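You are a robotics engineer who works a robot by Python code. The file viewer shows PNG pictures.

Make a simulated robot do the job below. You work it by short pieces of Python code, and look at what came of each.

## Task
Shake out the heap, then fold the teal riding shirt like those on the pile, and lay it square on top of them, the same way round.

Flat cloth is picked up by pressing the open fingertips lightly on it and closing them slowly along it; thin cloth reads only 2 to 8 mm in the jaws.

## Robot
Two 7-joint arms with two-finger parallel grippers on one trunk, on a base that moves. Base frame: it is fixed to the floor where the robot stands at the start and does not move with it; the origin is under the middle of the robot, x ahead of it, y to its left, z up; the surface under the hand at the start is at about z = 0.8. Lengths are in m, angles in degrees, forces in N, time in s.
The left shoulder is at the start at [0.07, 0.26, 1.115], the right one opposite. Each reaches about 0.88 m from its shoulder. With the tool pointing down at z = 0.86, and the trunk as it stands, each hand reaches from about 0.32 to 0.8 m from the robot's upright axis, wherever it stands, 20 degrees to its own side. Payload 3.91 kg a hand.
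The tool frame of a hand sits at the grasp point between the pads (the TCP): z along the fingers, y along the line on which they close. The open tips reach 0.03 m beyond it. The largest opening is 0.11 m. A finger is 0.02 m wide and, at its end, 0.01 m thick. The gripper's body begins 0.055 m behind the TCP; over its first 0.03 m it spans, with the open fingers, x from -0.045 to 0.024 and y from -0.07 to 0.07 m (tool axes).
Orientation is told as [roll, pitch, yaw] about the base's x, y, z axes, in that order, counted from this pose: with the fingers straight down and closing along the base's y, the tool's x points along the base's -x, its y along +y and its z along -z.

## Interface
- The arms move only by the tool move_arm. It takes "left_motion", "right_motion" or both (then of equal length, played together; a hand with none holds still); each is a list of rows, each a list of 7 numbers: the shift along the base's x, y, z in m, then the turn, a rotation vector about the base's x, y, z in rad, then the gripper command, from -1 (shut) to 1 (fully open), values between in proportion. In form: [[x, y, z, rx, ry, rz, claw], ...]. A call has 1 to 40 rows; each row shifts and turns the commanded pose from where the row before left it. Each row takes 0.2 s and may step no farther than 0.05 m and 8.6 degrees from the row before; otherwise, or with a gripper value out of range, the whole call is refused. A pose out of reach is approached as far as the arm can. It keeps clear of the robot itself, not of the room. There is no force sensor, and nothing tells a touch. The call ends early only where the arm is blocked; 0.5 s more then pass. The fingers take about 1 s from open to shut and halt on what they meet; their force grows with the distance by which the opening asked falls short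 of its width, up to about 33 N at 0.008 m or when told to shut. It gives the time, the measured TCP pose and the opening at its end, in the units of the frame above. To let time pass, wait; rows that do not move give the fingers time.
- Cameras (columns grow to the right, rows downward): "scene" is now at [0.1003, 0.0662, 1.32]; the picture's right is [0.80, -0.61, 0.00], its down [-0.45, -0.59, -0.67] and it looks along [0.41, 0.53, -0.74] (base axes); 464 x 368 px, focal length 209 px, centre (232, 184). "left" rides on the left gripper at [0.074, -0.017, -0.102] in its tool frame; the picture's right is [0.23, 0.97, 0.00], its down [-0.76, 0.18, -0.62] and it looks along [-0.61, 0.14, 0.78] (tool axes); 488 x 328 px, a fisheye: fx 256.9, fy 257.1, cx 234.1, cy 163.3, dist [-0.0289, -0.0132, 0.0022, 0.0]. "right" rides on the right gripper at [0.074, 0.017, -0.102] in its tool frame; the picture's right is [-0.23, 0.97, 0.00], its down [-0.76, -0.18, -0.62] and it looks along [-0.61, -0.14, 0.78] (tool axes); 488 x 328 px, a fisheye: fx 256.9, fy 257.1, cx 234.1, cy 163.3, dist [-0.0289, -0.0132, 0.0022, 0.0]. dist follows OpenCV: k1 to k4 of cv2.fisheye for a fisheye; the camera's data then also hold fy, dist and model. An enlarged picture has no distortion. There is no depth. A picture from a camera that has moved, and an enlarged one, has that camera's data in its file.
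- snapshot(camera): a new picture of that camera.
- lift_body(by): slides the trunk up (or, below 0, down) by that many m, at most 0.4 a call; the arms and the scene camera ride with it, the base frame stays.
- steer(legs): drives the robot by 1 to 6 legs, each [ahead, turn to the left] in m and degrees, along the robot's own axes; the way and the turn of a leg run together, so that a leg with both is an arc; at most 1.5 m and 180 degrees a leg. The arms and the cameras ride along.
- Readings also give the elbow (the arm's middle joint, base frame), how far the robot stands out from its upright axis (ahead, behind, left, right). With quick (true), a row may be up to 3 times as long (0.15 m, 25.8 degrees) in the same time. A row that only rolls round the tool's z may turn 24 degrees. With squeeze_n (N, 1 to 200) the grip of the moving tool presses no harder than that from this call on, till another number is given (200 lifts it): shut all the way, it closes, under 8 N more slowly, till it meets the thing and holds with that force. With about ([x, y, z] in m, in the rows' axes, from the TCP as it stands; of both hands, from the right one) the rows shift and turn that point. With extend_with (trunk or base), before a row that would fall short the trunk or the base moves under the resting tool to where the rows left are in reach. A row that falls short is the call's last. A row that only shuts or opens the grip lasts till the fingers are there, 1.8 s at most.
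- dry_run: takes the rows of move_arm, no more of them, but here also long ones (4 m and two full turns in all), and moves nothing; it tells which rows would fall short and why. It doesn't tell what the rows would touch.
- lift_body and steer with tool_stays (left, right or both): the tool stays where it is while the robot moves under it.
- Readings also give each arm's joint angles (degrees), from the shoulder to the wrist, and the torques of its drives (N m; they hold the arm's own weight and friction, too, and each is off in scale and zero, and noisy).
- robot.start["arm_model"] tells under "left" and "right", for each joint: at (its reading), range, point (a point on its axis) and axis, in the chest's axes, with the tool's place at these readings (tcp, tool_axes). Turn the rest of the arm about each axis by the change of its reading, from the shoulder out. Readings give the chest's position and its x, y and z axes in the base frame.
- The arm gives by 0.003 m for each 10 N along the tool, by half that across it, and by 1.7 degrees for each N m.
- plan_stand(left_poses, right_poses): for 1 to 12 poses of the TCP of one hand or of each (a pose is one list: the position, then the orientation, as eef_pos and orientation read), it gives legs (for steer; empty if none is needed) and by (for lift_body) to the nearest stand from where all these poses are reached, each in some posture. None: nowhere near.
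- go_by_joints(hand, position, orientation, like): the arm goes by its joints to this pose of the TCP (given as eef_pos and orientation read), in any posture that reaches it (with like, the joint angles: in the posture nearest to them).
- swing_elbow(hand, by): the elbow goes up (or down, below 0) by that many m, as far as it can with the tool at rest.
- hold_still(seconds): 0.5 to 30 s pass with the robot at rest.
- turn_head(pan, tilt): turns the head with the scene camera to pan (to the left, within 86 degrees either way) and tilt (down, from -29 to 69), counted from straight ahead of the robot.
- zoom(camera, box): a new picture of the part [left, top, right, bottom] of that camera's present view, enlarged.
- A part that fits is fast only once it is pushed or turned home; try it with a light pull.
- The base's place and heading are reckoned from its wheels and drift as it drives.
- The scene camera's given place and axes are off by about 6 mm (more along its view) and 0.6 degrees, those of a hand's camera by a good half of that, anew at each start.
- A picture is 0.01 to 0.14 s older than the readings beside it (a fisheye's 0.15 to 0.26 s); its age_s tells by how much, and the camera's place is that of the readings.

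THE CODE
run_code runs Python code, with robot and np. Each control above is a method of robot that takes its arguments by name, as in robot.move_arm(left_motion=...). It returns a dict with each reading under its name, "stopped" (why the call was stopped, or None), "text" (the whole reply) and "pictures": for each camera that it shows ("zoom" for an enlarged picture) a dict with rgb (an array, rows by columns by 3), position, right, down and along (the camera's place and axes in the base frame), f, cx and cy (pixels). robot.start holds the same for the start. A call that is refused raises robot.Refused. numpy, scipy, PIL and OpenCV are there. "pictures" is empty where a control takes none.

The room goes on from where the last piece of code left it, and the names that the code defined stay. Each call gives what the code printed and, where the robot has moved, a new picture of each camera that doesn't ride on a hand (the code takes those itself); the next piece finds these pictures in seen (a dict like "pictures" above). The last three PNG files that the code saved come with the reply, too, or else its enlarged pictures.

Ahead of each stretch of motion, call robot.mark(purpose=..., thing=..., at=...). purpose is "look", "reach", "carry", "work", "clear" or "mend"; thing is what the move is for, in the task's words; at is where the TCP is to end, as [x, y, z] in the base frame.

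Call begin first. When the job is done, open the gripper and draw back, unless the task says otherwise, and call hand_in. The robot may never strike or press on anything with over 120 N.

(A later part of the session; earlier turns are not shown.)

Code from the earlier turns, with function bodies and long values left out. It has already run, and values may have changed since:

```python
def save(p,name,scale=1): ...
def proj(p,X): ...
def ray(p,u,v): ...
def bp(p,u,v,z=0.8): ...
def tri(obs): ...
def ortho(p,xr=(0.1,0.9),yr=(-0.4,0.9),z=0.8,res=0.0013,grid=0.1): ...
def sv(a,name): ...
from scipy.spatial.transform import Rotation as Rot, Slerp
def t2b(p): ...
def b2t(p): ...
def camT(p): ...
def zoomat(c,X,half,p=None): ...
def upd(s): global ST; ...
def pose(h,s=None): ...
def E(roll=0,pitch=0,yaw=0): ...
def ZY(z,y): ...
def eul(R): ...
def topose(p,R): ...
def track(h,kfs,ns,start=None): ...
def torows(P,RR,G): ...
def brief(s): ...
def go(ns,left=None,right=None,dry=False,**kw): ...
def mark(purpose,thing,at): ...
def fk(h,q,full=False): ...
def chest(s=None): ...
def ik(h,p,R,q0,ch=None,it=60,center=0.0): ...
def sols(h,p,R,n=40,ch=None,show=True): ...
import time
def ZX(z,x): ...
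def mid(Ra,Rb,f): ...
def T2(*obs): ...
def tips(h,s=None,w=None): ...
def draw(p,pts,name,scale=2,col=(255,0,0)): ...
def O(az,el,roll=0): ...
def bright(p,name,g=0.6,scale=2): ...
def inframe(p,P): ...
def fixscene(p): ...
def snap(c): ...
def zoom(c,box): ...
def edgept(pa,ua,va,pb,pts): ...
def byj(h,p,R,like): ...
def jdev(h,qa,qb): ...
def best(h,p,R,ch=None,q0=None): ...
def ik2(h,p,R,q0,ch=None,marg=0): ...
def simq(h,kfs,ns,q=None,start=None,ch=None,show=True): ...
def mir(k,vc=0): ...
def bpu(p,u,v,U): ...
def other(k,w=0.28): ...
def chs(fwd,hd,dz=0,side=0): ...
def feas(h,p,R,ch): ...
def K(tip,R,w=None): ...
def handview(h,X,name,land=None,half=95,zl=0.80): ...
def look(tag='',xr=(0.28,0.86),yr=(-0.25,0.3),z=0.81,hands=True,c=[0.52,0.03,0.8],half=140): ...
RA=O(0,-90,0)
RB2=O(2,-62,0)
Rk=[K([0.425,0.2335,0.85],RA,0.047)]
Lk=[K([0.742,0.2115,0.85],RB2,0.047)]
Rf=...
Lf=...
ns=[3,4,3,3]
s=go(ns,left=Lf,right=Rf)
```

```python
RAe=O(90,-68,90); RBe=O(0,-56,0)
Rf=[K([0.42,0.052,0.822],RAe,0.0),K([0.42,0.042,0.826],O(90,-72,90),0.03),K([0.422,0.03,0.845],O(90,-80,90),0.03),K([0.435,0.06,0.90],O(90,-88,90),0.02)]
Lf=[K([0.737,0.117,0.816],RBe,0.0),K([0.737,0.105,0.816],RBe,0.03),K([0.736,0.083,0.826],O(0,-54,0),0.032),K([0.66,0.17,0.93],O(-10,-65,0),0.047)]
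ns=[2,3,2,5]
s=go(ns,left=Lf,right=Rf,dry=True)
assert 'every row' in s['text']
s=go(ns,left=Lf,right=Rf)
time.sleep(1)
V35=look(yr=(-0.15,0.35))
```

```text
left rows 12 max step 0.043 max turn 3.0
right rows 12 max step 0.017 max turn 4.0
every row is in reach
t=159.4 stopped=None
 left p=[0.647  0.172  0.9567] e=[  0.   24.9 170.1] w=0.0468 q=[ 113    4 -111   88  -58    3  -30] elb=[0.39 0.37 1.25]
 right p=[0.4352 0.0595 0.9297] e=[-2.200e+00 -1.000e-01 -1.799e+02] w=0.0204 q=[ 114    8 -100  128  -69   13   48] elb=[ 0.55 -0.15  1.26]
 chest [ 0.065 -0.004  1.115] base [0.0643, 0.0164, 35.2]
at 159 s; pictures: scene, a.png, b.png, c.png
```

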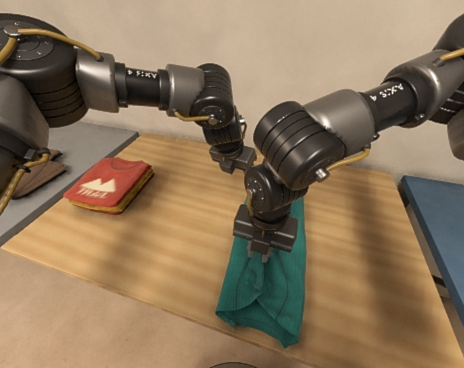

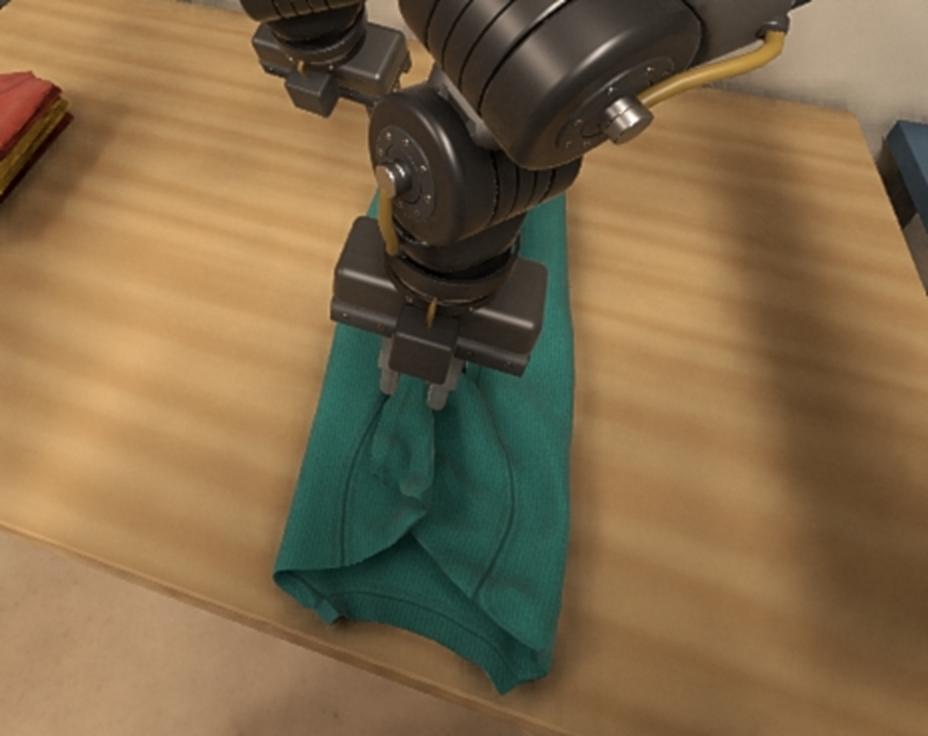

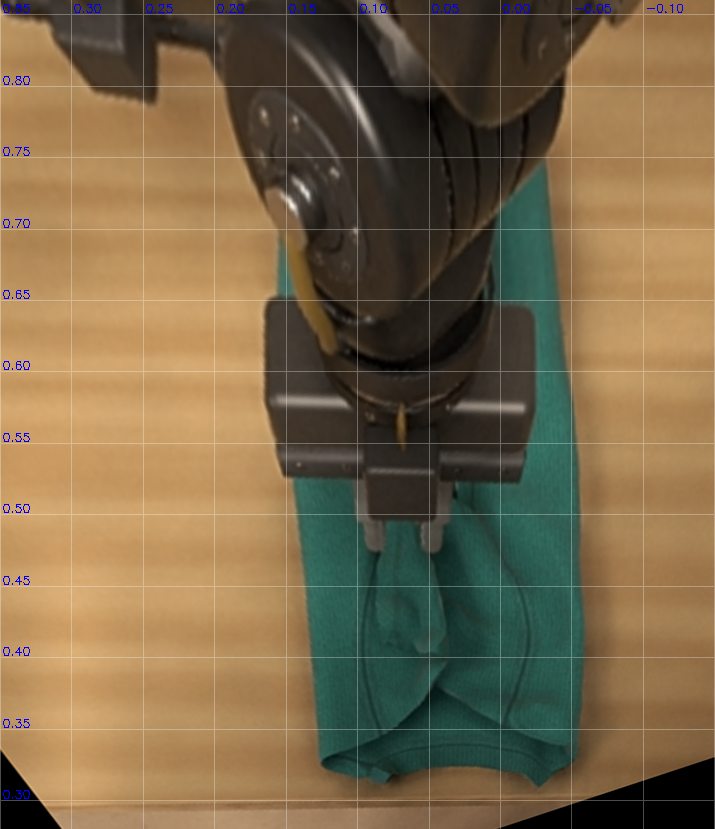

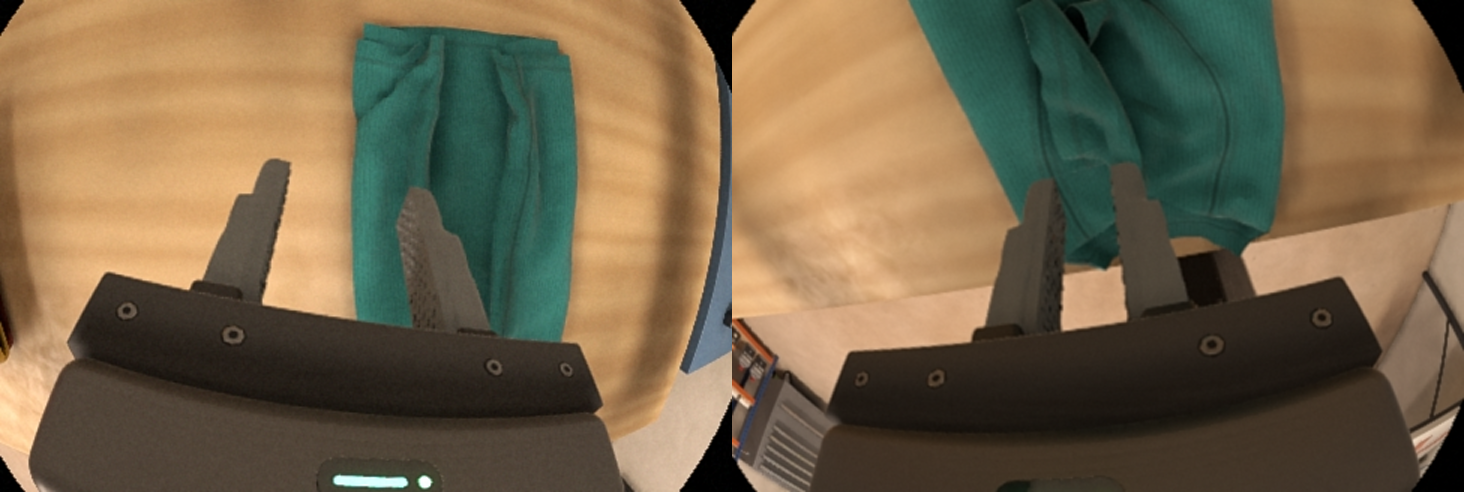

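```python
ZS35=zoomat('scene',[0.43,0.06,0.82],39); bright(ZS35,'a.png',0.8)
ZR35=zoomat('right',[0.45,0.07,0.82],85); bright(ZR35,'b.png',0.7)
ZL35=zoomat('left',[0.68,0.07,0.81],110); bright(ZL35,'c.png',0.7)
```

```text
at 159 s; pictures: a.png, b.png, c.png
```

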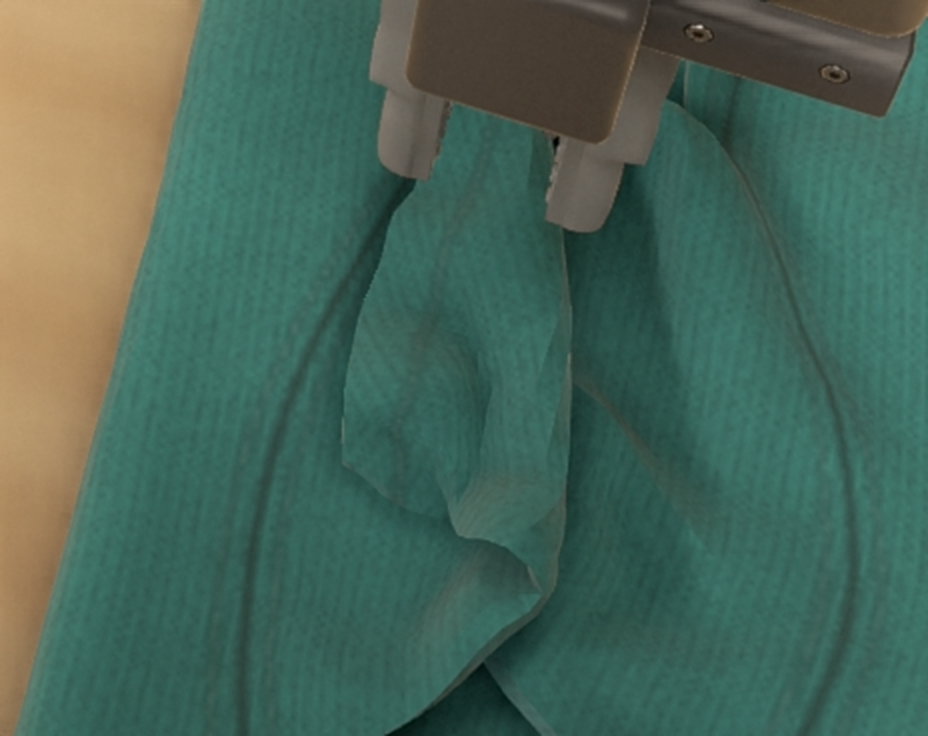

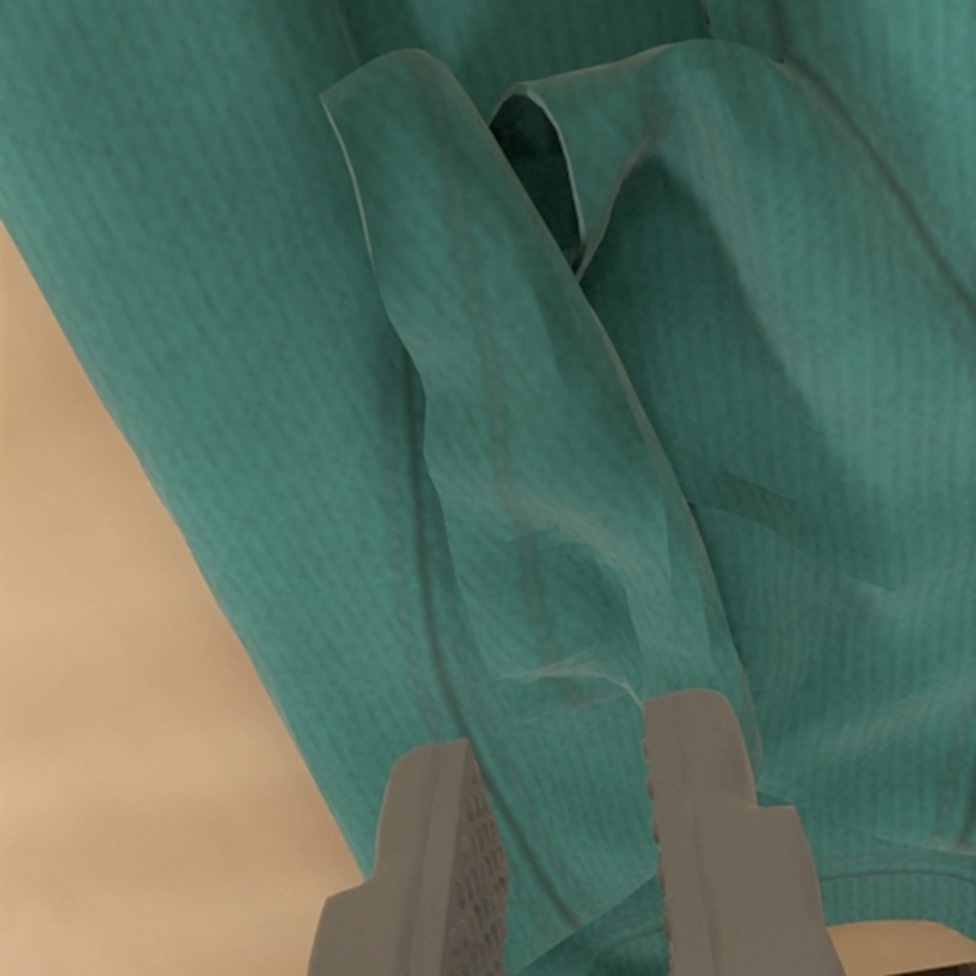

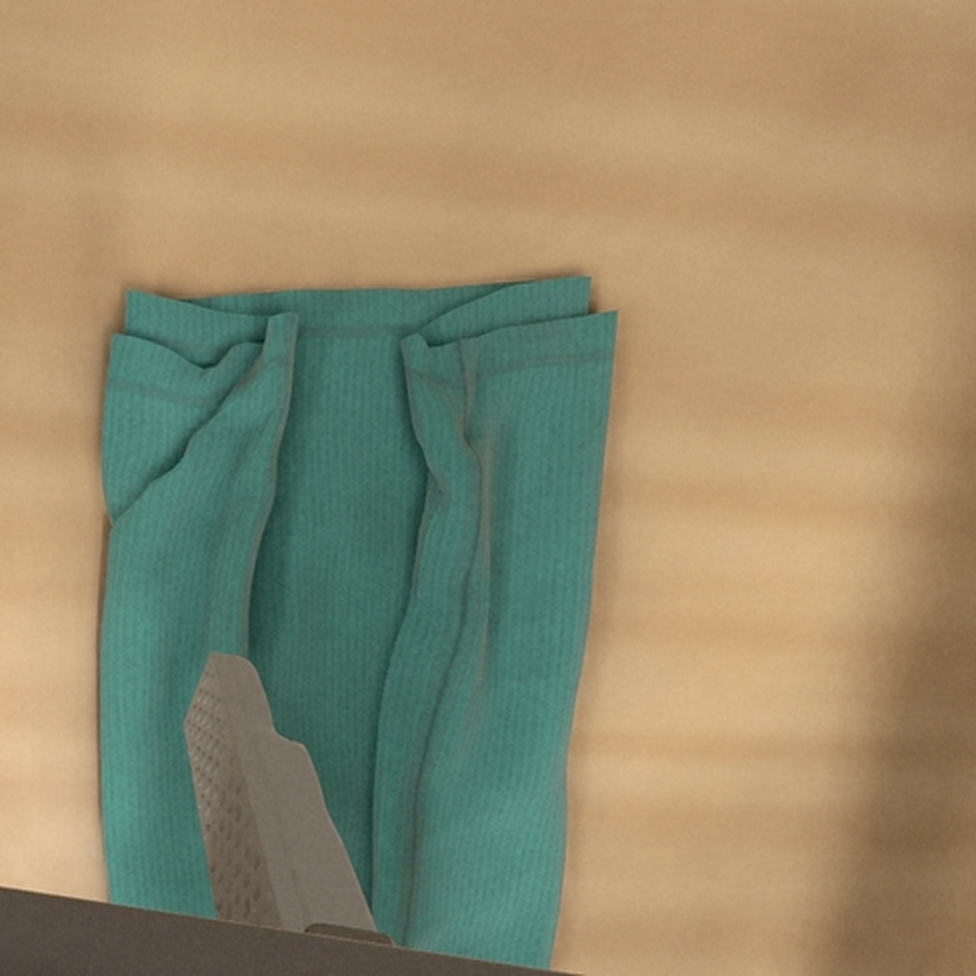

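```python
T2((ZS35,343,460),(ZR35,505,722))
for px in ((352,340),(380,260)): edgept(ZS35,*px,ZR35,[(470,630),(425,450),][:2] if px[1]>300 else [(440,520),(380,290)])
Rt=O(-90,-82,-90); yv=Rt[:,1]*np.sign(Rt[1,1]); print(yv)
pin=np.array([0.44,0.103,0.8078])
def pinned(w): return K(pin-yv*w/2,Rt,w)
Rk=[K(pin+[0,0,0.04],Rt,0.0),pinned(0.0),pinned(0.105)]
ns=[3,3,8]
s=go(ns,right=Rk,dry=True)
assert 'every row' in s['text']
mark('work','smooth the left sleeve of the teal riding shirt',pinned(0.105)[0])
s=go(ns,right=Rk)
V36=look(yr=(-0.15,0.35))
```

```text
[0.4039 0.0809 0.8248] [array([-1.8, -0.9]), array([ 1.9, -0.3])]
[0.4376 0.087  0.8034] 0.1 [443. 522.]
[0.4522 0.0851 0.8125] 0.0 [424. 458.]
[ 1.61408174e-16  9.90268069e-01 -1.39173101e-01]
right rows 14 max step 0.030 max turn 3.4
every row is in reach
t=162.6 stopped=None
 left p=[0.6475 0.1719 0.9567] e=[  0.   24.9 170.1] w=0.0468 q=[ 113    4 -111   88  -58    3  -30] elb=[0.39 0.37 1.25]
 right p=[0.44   0.0551 0.8445] e=[  7.8   0.  180. ] w=0.1053 q=[ 108    0 -113  120  -68   10   45] elb=[ 0.55 -0.09  1.22]
 chest [ 0.066 -0.004  1.114] base [0.0643, 0.0164, 35.2]
at 163 s; pictures: scene, a.png, b.png, c.png
```

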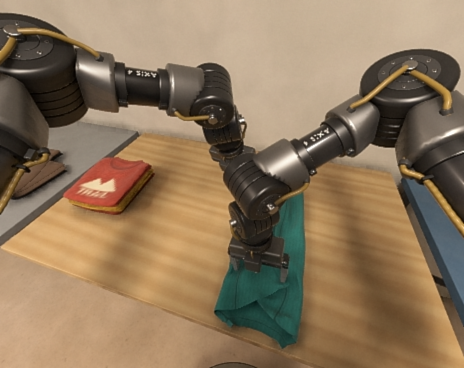

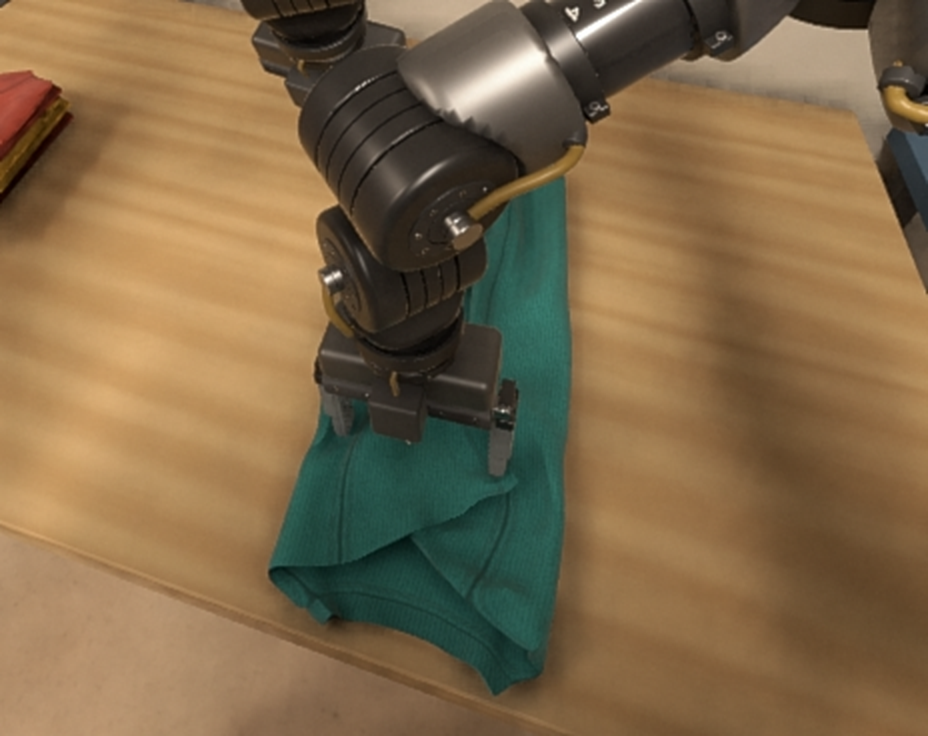

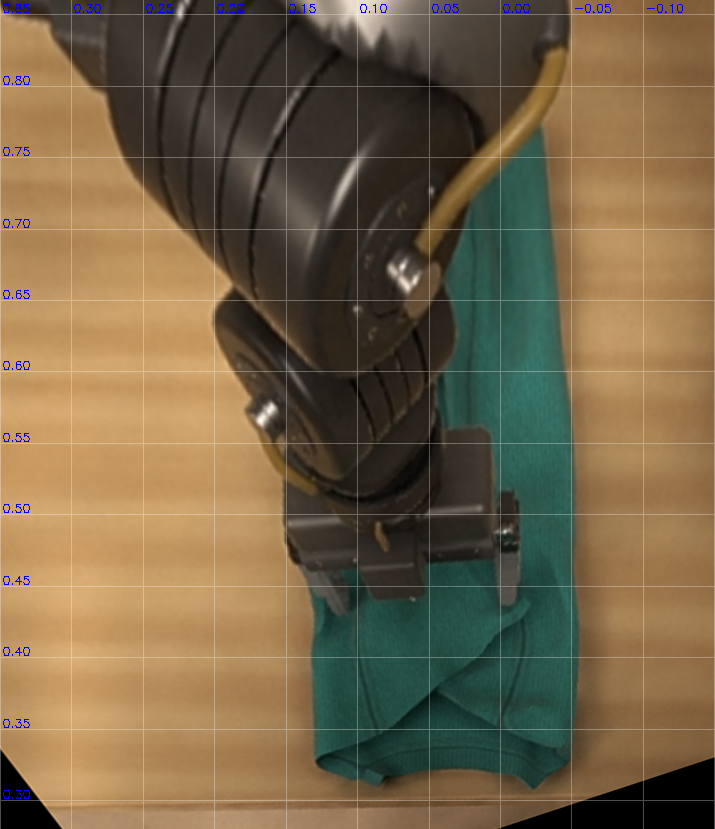

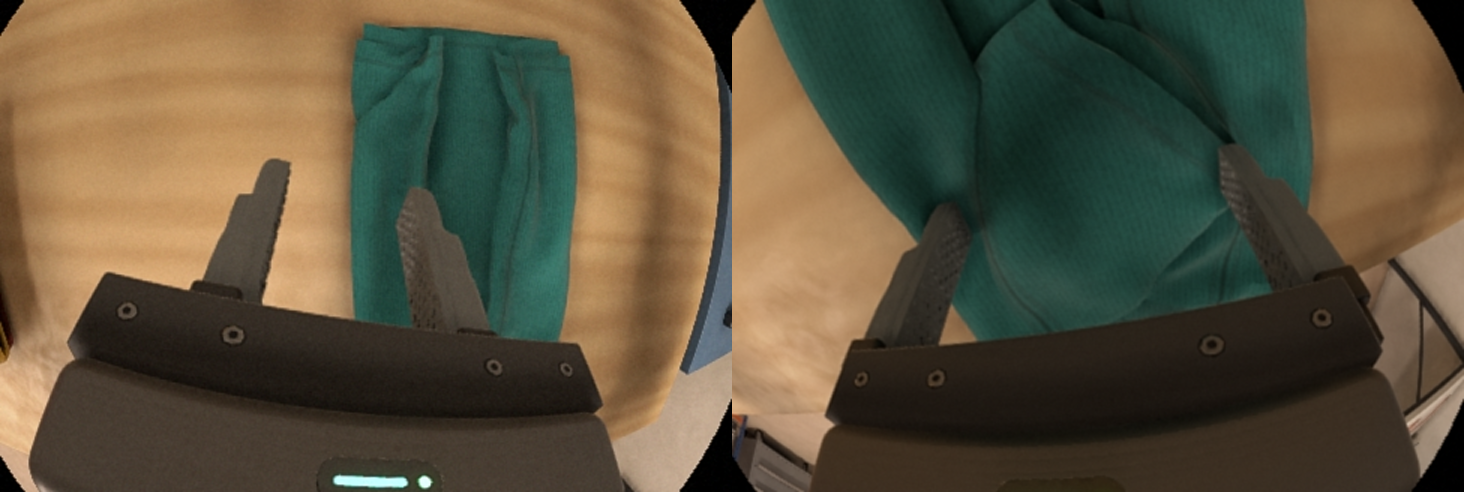

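```python
def HP(side,fw=0,out=10,yaw=0):
    # jaws close along u, camera outside; fw>0: fingers point away from the robot; out>0: wrist leans outward
    sg=1 if side=='left' else -1
    R=E(0,0,-90*sg)
    return Rot.from_euler('z',yaw,degrees=True).as_matrix()@Rot.from_euler('y',-fw,degrees=True).as_matrix()@Rot.from_euler('x',-sg*out,degrees=True).as_matrix()@R
print(HP('left',10,10).round(2)); print(HP('right',10,10).round(2))
def feas2(h,p,R,ch):
    o=[ik2(h,p,R,q_,ch,marg=2) for q_ in ([105,20,-110,120,-60,0,120],[95,-5,-100,70,-60,20,60])]
    return min(o,key=lambda t:round(t[1],3))
for fwd,side,hd in ((0.0,-0.016,6),(-0.03,-0.022,6),(0.02,-0.012,6)):
    print(fwd,hd)
    for nm,tip,fw in (('grasp',[0.335,0.04,0.803],5),('top',[0.36,0.04,1.05],0),('end',[0.60,0.045,0.83],-20),('regrasp',[0.625,0.045,0.805],-12)):
        for h,dv in (('left',0.073),('right',-0.073)):
            k=K(np.array(tip)+[0,dv,0],HP(h,fw,10)); q,e,el=feas2(h,k[0],k[1],chs(fwd,hd,0,side)); print('   %-8s %-5s %.3f'%(nm,h,e),q.round().astype(int))
```

```text
[[ 0.03  0.98  0.17]
 [ 0.98  0.   -0.17]
 [-0.17  0.17 -0.97]]
[[ 0.03 -0.98  0.17]
 [-0.98  0.    0.17]
 [-0.17 -0.17 -0.97]]
0.0 6
   grasp    left  0.000 [ 102   16 -112  140  -62  -15  113]
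   grasp    right 0.000 [ 103    4 -111  139  -63  -17  136]
   top      left  0.000 [132  25 -94 127 -64  36 107]
   top      right 0.000 [132  19 -91 128 -63  33 126]
   end      left  0.006 [ 100  -10 -145   40  -60   70   52]
   end      right 0.000 [ 105   -2 -139   57  -46   59   78]
   regrasp  left  0.000 [ 100   -8 -145   44  -46   60   63]
   regrasp  right 0.000 [ 103   -1 -139   59  -42   49   80]
-0.03 6
   grasp    left  0.000 [ 102   19 -112  134  -61  -12  105]
   grasp    right 0.000 [ 103    8 -111  134  -62  -14  128]
   top      left  0.000 [131  24 -97 121 -66  36  99]
   top      right 0.000 [130  18 -94 122 -65  33 119]
   end      left  0.027 [  99  -10 -145   37  -58   69   53]
   end      right 0.002 [  99   -9 -145   38  -54   71   66]
   regrasp  left  0.017 [  96  -11 -145   31  -54   64   52]
   regrasp  right 0.000 [ 100   -6 -145   44  -41   59   77]
0.02 6
   grasp    left  0.000 [ 123   -3 -144  142  -21  -21  112]
   grasp    right 0.000 [ 115   -5 -126  142  -44  -21  139]
   top      left  0.000 [132  25 -93 130 -63  36 111]
   top      right 0.000 [133  19 -90 131 -61  33 131]
   end      left  0.000 [ 105   -7 -145   54  -44   65   68]
   end      right 0.000 [ 106    2 -136   66  -46   54   81]
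   regrasp  left  0.000 [ 104   -5 -144   57  -39   54   71]
   regrasp  right 0.000 [ 104    3 -133   66  -48   43   78]
at 163 s; pictures: none, as the robot has not moved
```

```python
Rc=pose('right')[1]; Lc=pose('left')[1]
Rt_=HP('right',3,10,14); Lt_=HP('left',3,10,14)
Rk=[K([0.44,0.05,0.855],mid(Rc,Rt_,0.05),0.10),K([0.43,0.035,0.90],Rt_,0.05)]
Lk=[K([0.63,0.18,0.93],mid(Lc,Lt_,0.2),0.05),K([0.45,0.215,0.91],Lt_,0.05)]
ns=[3,11]
simq('left',Lk,ns); simq('right',Rk,ns)
s=go(ns,left=Lk,right=Rk,dry=True)
assert 'every row' in s['text']
mark('reach','collar corners of the teal riding shirt',[0.335,0.113,0.833])
s=go(ns,left=Lk,right=Rk)
s=upd(robot.steer(legs=[[-0.065,-10.8]])); brief(s)
V37=look(yr=(-0.15,0.35))
```

```text
left 3 [ 113    5 -107   91  -65    4   -6] err 0.000 [0.39 0.38 1.25]
   left 14 [108  23 -95 124 -73  10  99] err 0.000 [0.34 0.48 1.22]
   right 3 [ 112    2 -109  122  -68   15   49] err 0.000 [ 0.54 -0.11  1.25]
   right 14 [ 115   16 -101  138  -63    4  126] err 0.000 [ 0.56 -0.2   1.26]
left rows 14 max step 0.020 max turn 8.5
right rows 14 max step 0.017 max turn 6.7
every row is in reach
t=165.9 stopped=None
 left p=[0.4477 0.2203 0.9399] e=[  3.1 -10.1 -76.3] w=0.0507 q=[ 112   23 -101  124  -66   11  100] elb=[0.34 0.48 1.25]
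 right p=[0.4302 0.0297 0.9299] e=[ -2.6 -10.  104.5] w=0.0504 q=[ 115   16 -101  138  -63    5  126] elb=[ 0.56 -0.2   1.26]
 chest [ 0.065 -0.004  1.114] base [0.0643, 0.0164, 35.2]
t=167.6 stopped=None
 left p=[0.4206 0.1304 0.9391] e=[  3.  -10.1 -87.3] w=0.0507 q=[ 112   23 -101  124  -66   11  100] elb=[0.36 0.41 1.25]
 right p=[ 0.3675 -0.0528  0.9293] e=[-2.5 -9.9 93.8] w=0.0504 q=[ 115   16 -101  138  -63    5  126] elb=[ 0.45 -0.3   1.26]
 chest [ 0.003 -0.017  1.114] base [0.0101, -0.016, 24.4]
at 168 s; pictures: scene, a.png, b.png, c.png
```

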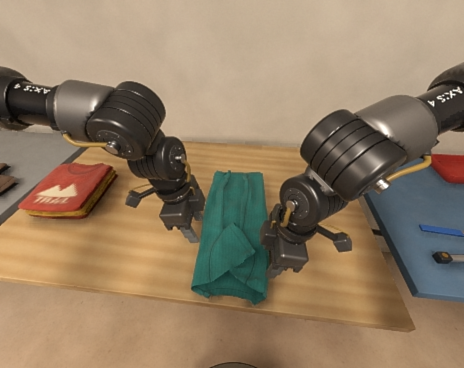

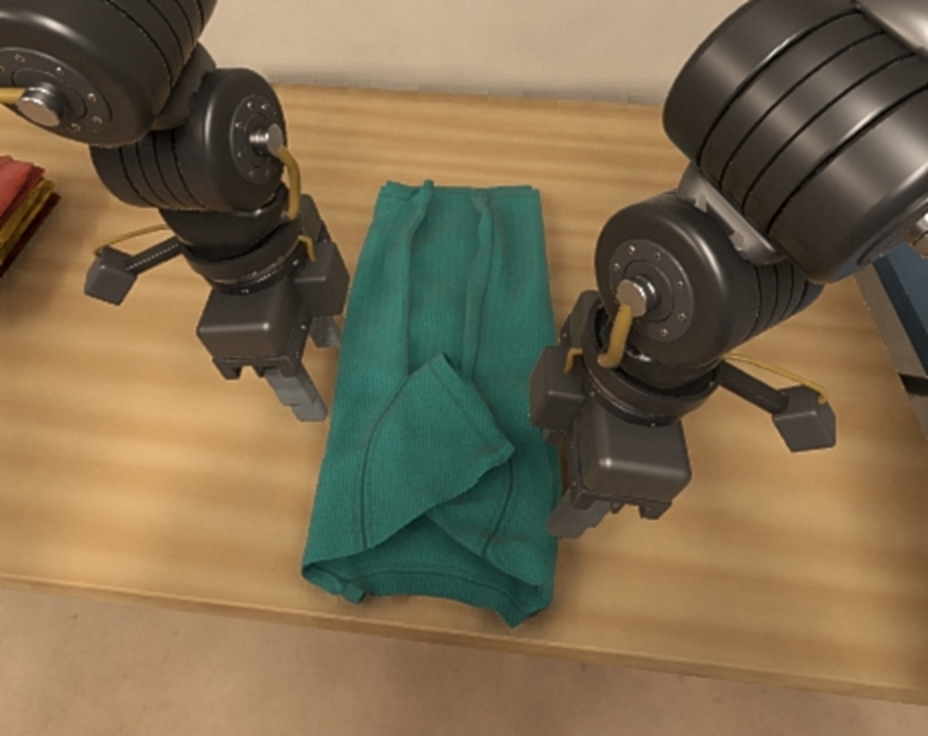

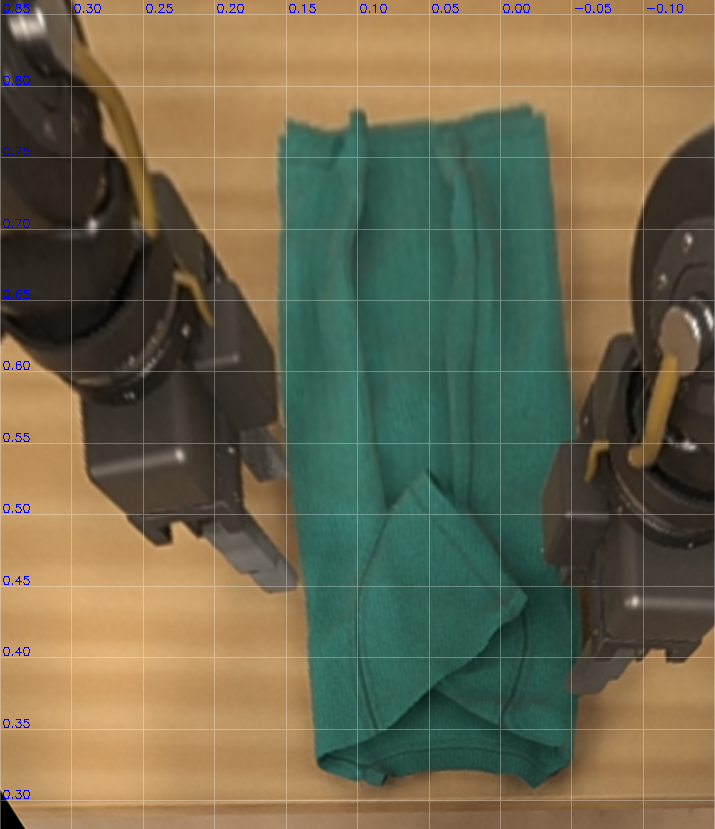

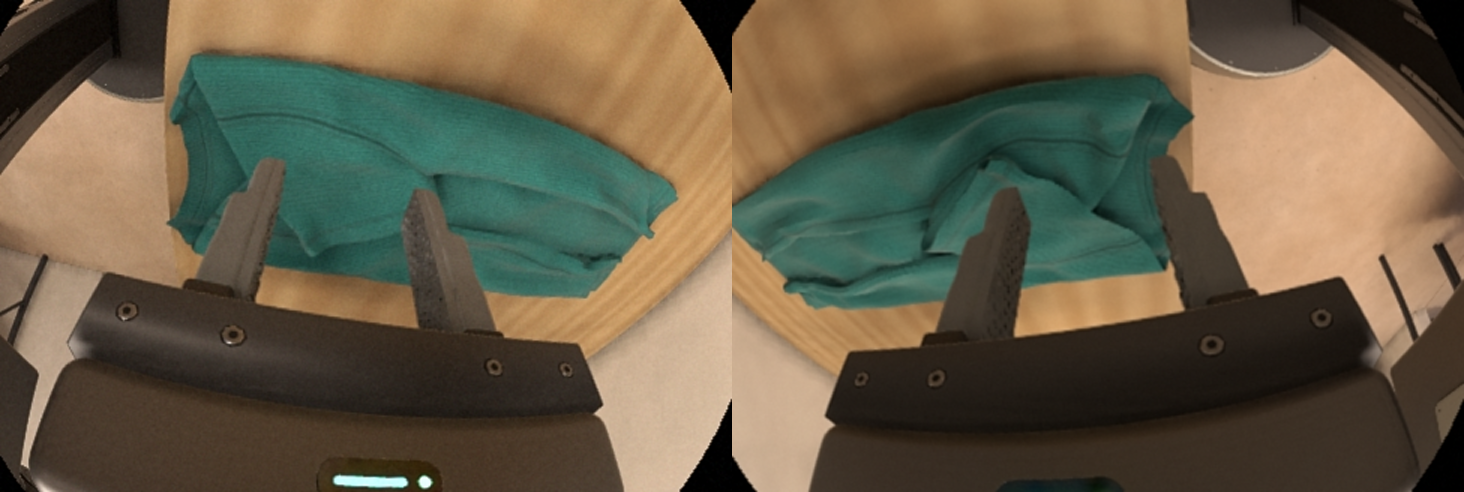

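```python
LG=HP('left',5,10,2); RG=HP('right',5,10,2)
Lk=[K([0.335,0.114,0.855],LG,0.055)]; Rk=[K([0.337,-0.040,0.855],RG,0.055)]
s=go([4,3,3],left=Lk+[K([0.335,0.112,0.8036],LG),K([0.356,0.112,0.8055],LG)],right=Rk+[K([0.337,-0.036,0.8036],RG),K([0.358,-0.036,0.8055],RG)],dry=True)
assert 'every row' in s['text']
s=go([4],left=Lk,right=Rk)
ZL38=handview('left',[0.335,0.112,0.81],'a.png',land=[0.335,0.112,0.8],zl=0.803); ZR38=handview('right',[0.337,-0.036,0.81],'b.png',land=[0.337,-0.036,0.8],zl=0.803)
```

```text
left rows 10 max step 0.033 max turn 0.6
right rows 10 max step 0.022 max turn 0.7
every row is in reach
t=169.6 stopped=None
 left p=[0.3317 0.1191 0.8849] e=[  5.2  -9.9 -89. ] w=0.0558 q=[ 107   17 -102  143  -67   -6  119] elb=[0.39 0.37 1.22]
 right p=[ 0.3337 -0.0454  0.8849] e=[ -4.9 -10.1  93. ] w=0.0555 q=[ 110    8 -104  144  -64   -8  138] elb=[ 0.46 -0.25  1.24]
 chest [ 0.003 -0.017  1.114] base [0.0101, -0.0159, 24.4]
at 170 s; pictures: scene, a.png, b.png
```

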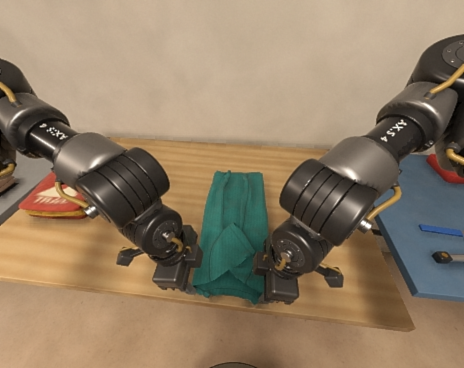

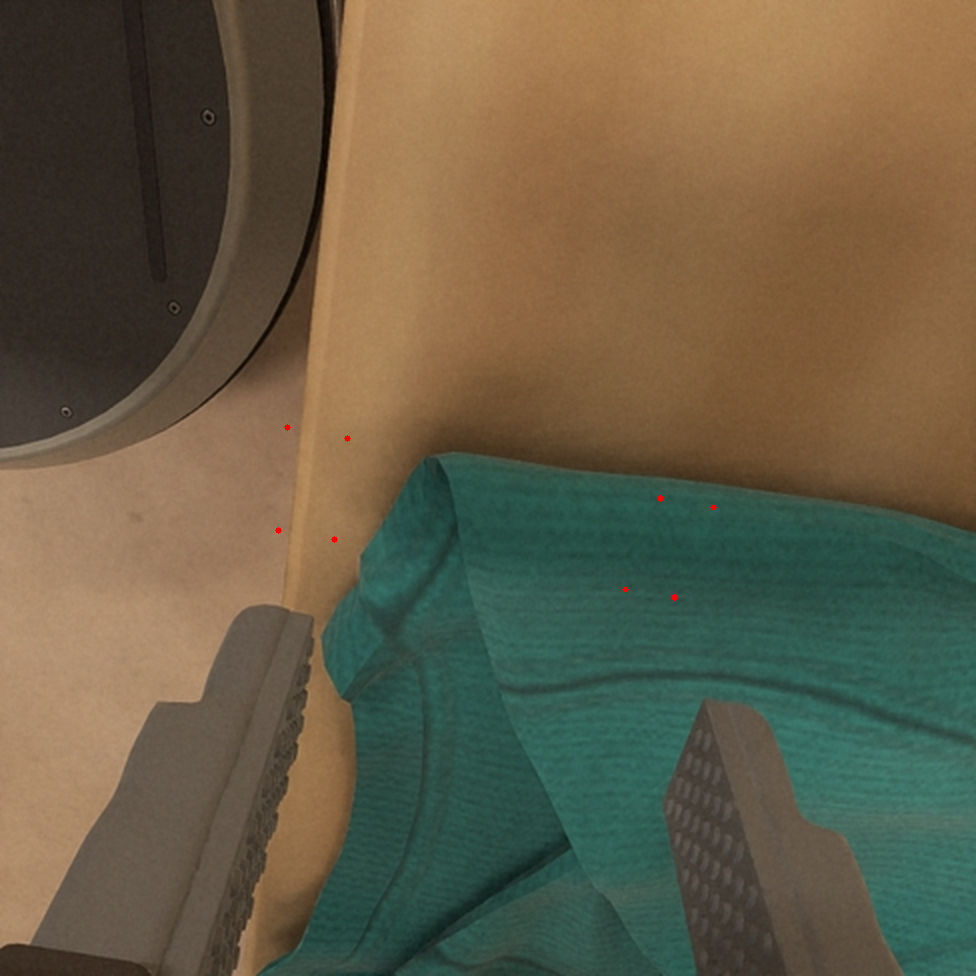

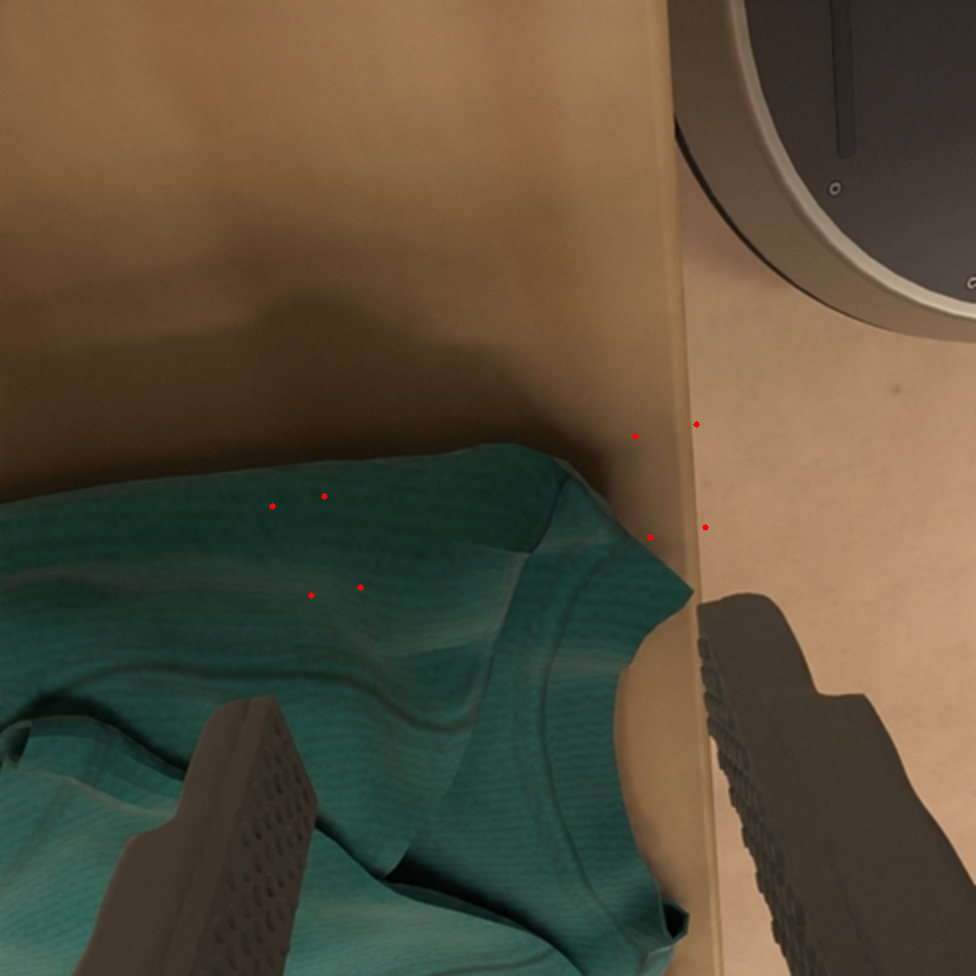

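```python
s=go([3],left=[K([0.332,0.113,0.804],LG,0.055)],right=[K([0.332,-0.039,0.804],RG,0.055)])
bright(zoomat('left',[0.335,0.112,0.81],110),'a.png',0.7)
s=go([7],left=[K([0.352,0.113,0.8055],LG,0.0)],right=[K([0.352,-0.039,0.8055],RG,0.0)])
bright(zoomat('left',[0.35,0.10,0.81],110),'b.png',0.7); bright(zoomat('right',[0.35,-0.03,0.81],110),'c.png',0.7)
```

```text
t=170.7 stopped=None
 left p=[0.3292 0.1175 0.834 ] e=[  5.2  -9.8 -89. ] w=0.0555 q=[  99   15 -108  141  -67  -15  117] elb=[0.4  0.36 1.17]
 right p=[ 0.3298 -0.0447  0.8339] e=[ -5.4 -10.1  92.5] w=0.0552 q=[ 102    6 -110  142  -66  -18  137] elb=[ 0.47 -0.23  1.18]
 chest [ 0.002 -0.017  1.115] base [0.0101, -0.0159, 24.4]
t=172.5 stopped=None
 left p=[0.3488 0.1182 0.8356] e=[  5.  -10.2 -88.6] w=0.0039 q=[  99   17 -107  137  -66  -13  112] elb=[0.4  0.38 1.16]
 right p=[ 0.3489 -0.0443  0.8349] e=[ -5.2 -10.1  93.1] w=0.0084 q=[ 101    9 -109  138  -66  -16  130] elb=[ 0.48 -0.25  1.18]
 chest [ 0.002 -0.017  1.115] base [0.0101, -0.0159, 24.4]
at 173 s; pictures: scene, a.png, b.png, c.png
```

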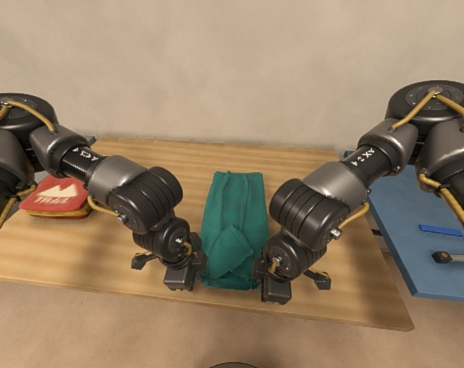

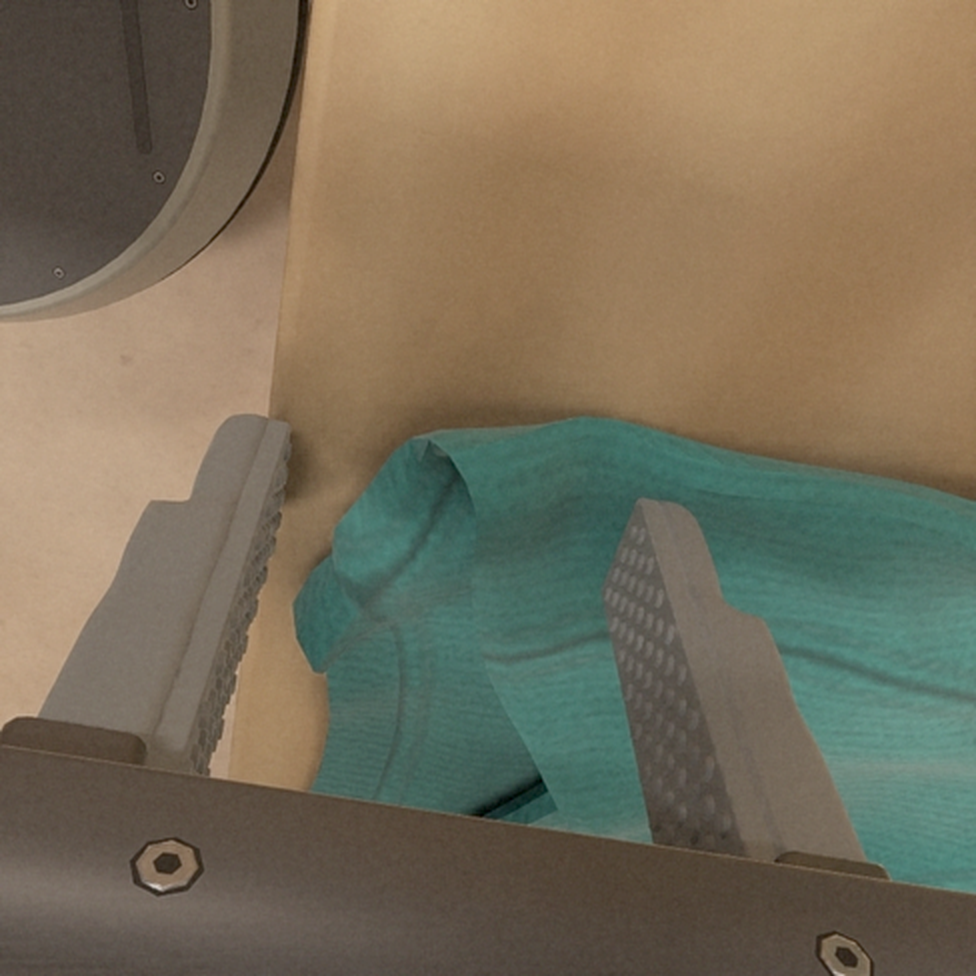

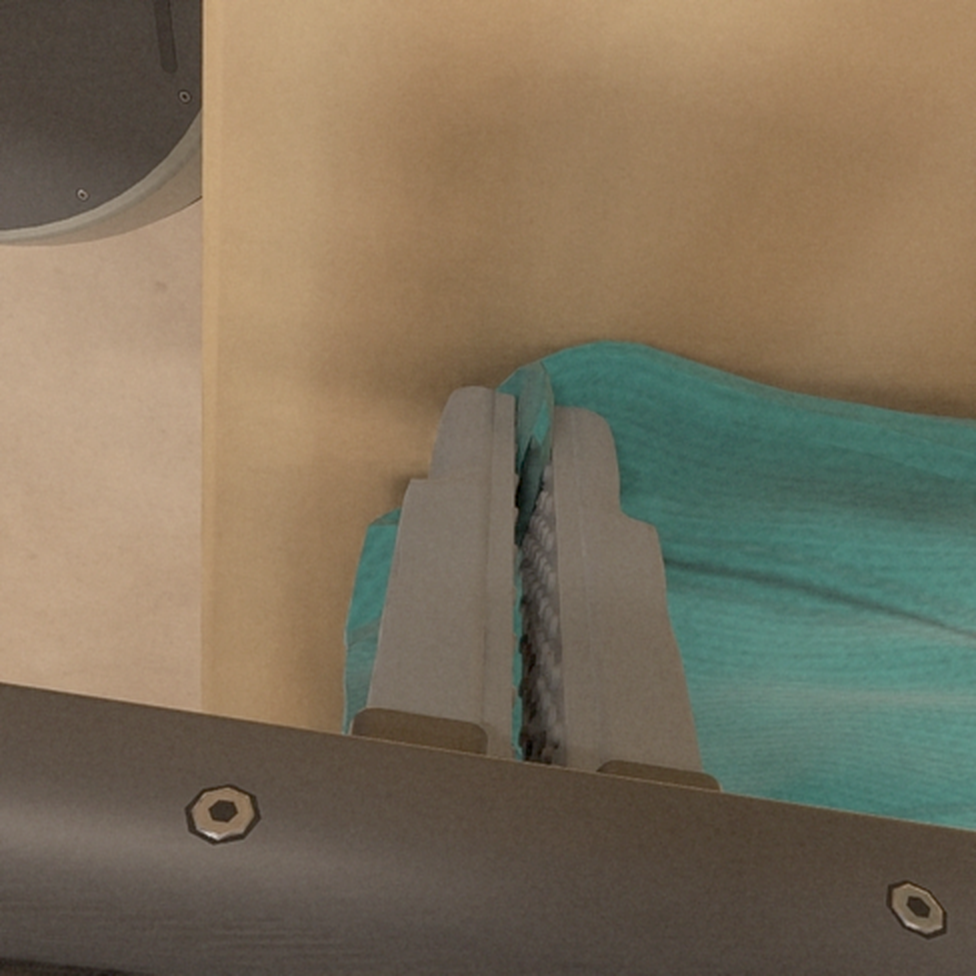

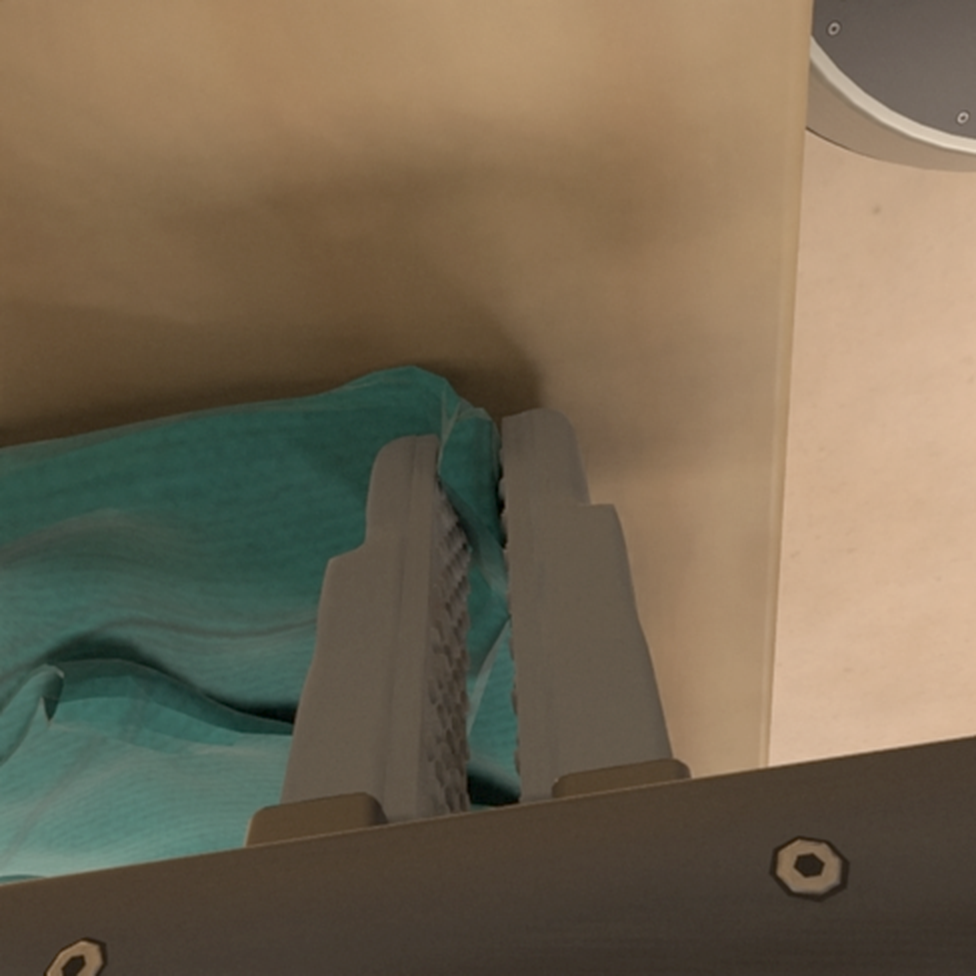

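```python
def both(u,vc,z,fw,out=10,yaw=2,half=0.076,w=None):
    dv=np.array([-np.sin(np.radians(yaw)),np.cos(np.radians(yaw)),0])*half
    c=np.array([u,vc,z])
    return K(c+dv,HP('left',fw,out,yaw),w),K(c-dv,HP('right',fw,out,yaw),w)
def go2(ns,ks,**kw): return go(ns,left=[k[0] for k in ks],right=[k[1] for k in ks],**kw)
ks=[both(0.362,0.037,0.87,5,yaw=0),both(0.37,0.04,1.04,0,yaw=0)]
s=go2([4,7],ks,dry=True)
assert 'every row' in s['text']
mark('work','fold the teal riding shirt in half',[0.60,0.12,0.86])
s=go2([4,7],ks)
V39=look(yr=(-0.15,0.35),c=[0.45,0.04,0.9],half=130)
```

```text
left rows 11 max step 0.030 max turn 0.7
right rows 11 max step 0.030 max turn 0.7
every row is in reach
t=175.2 stopped=None
 left p=[0.3708 0.1214 1.0683] e=[  0.1  -9.8 -89.9] w=0.0039 q=[127  24 -92 126 -69  34 104] elb=[0.31 0.41 1.33]
 right p=[ 0.3703 -0.0411  1.0688] e=[ 0.1 -9.6 90. ] w=0.0039 q=[130  20 -91 128 -65  31 125] elb=[ 0.4  -0.33  1.35]
 chest [ 0.003 -0.017  1.115] base [0.0101, -0.0159, 24.4]
at 175 s; pictures: scene, a.png, b.png, c.png
```

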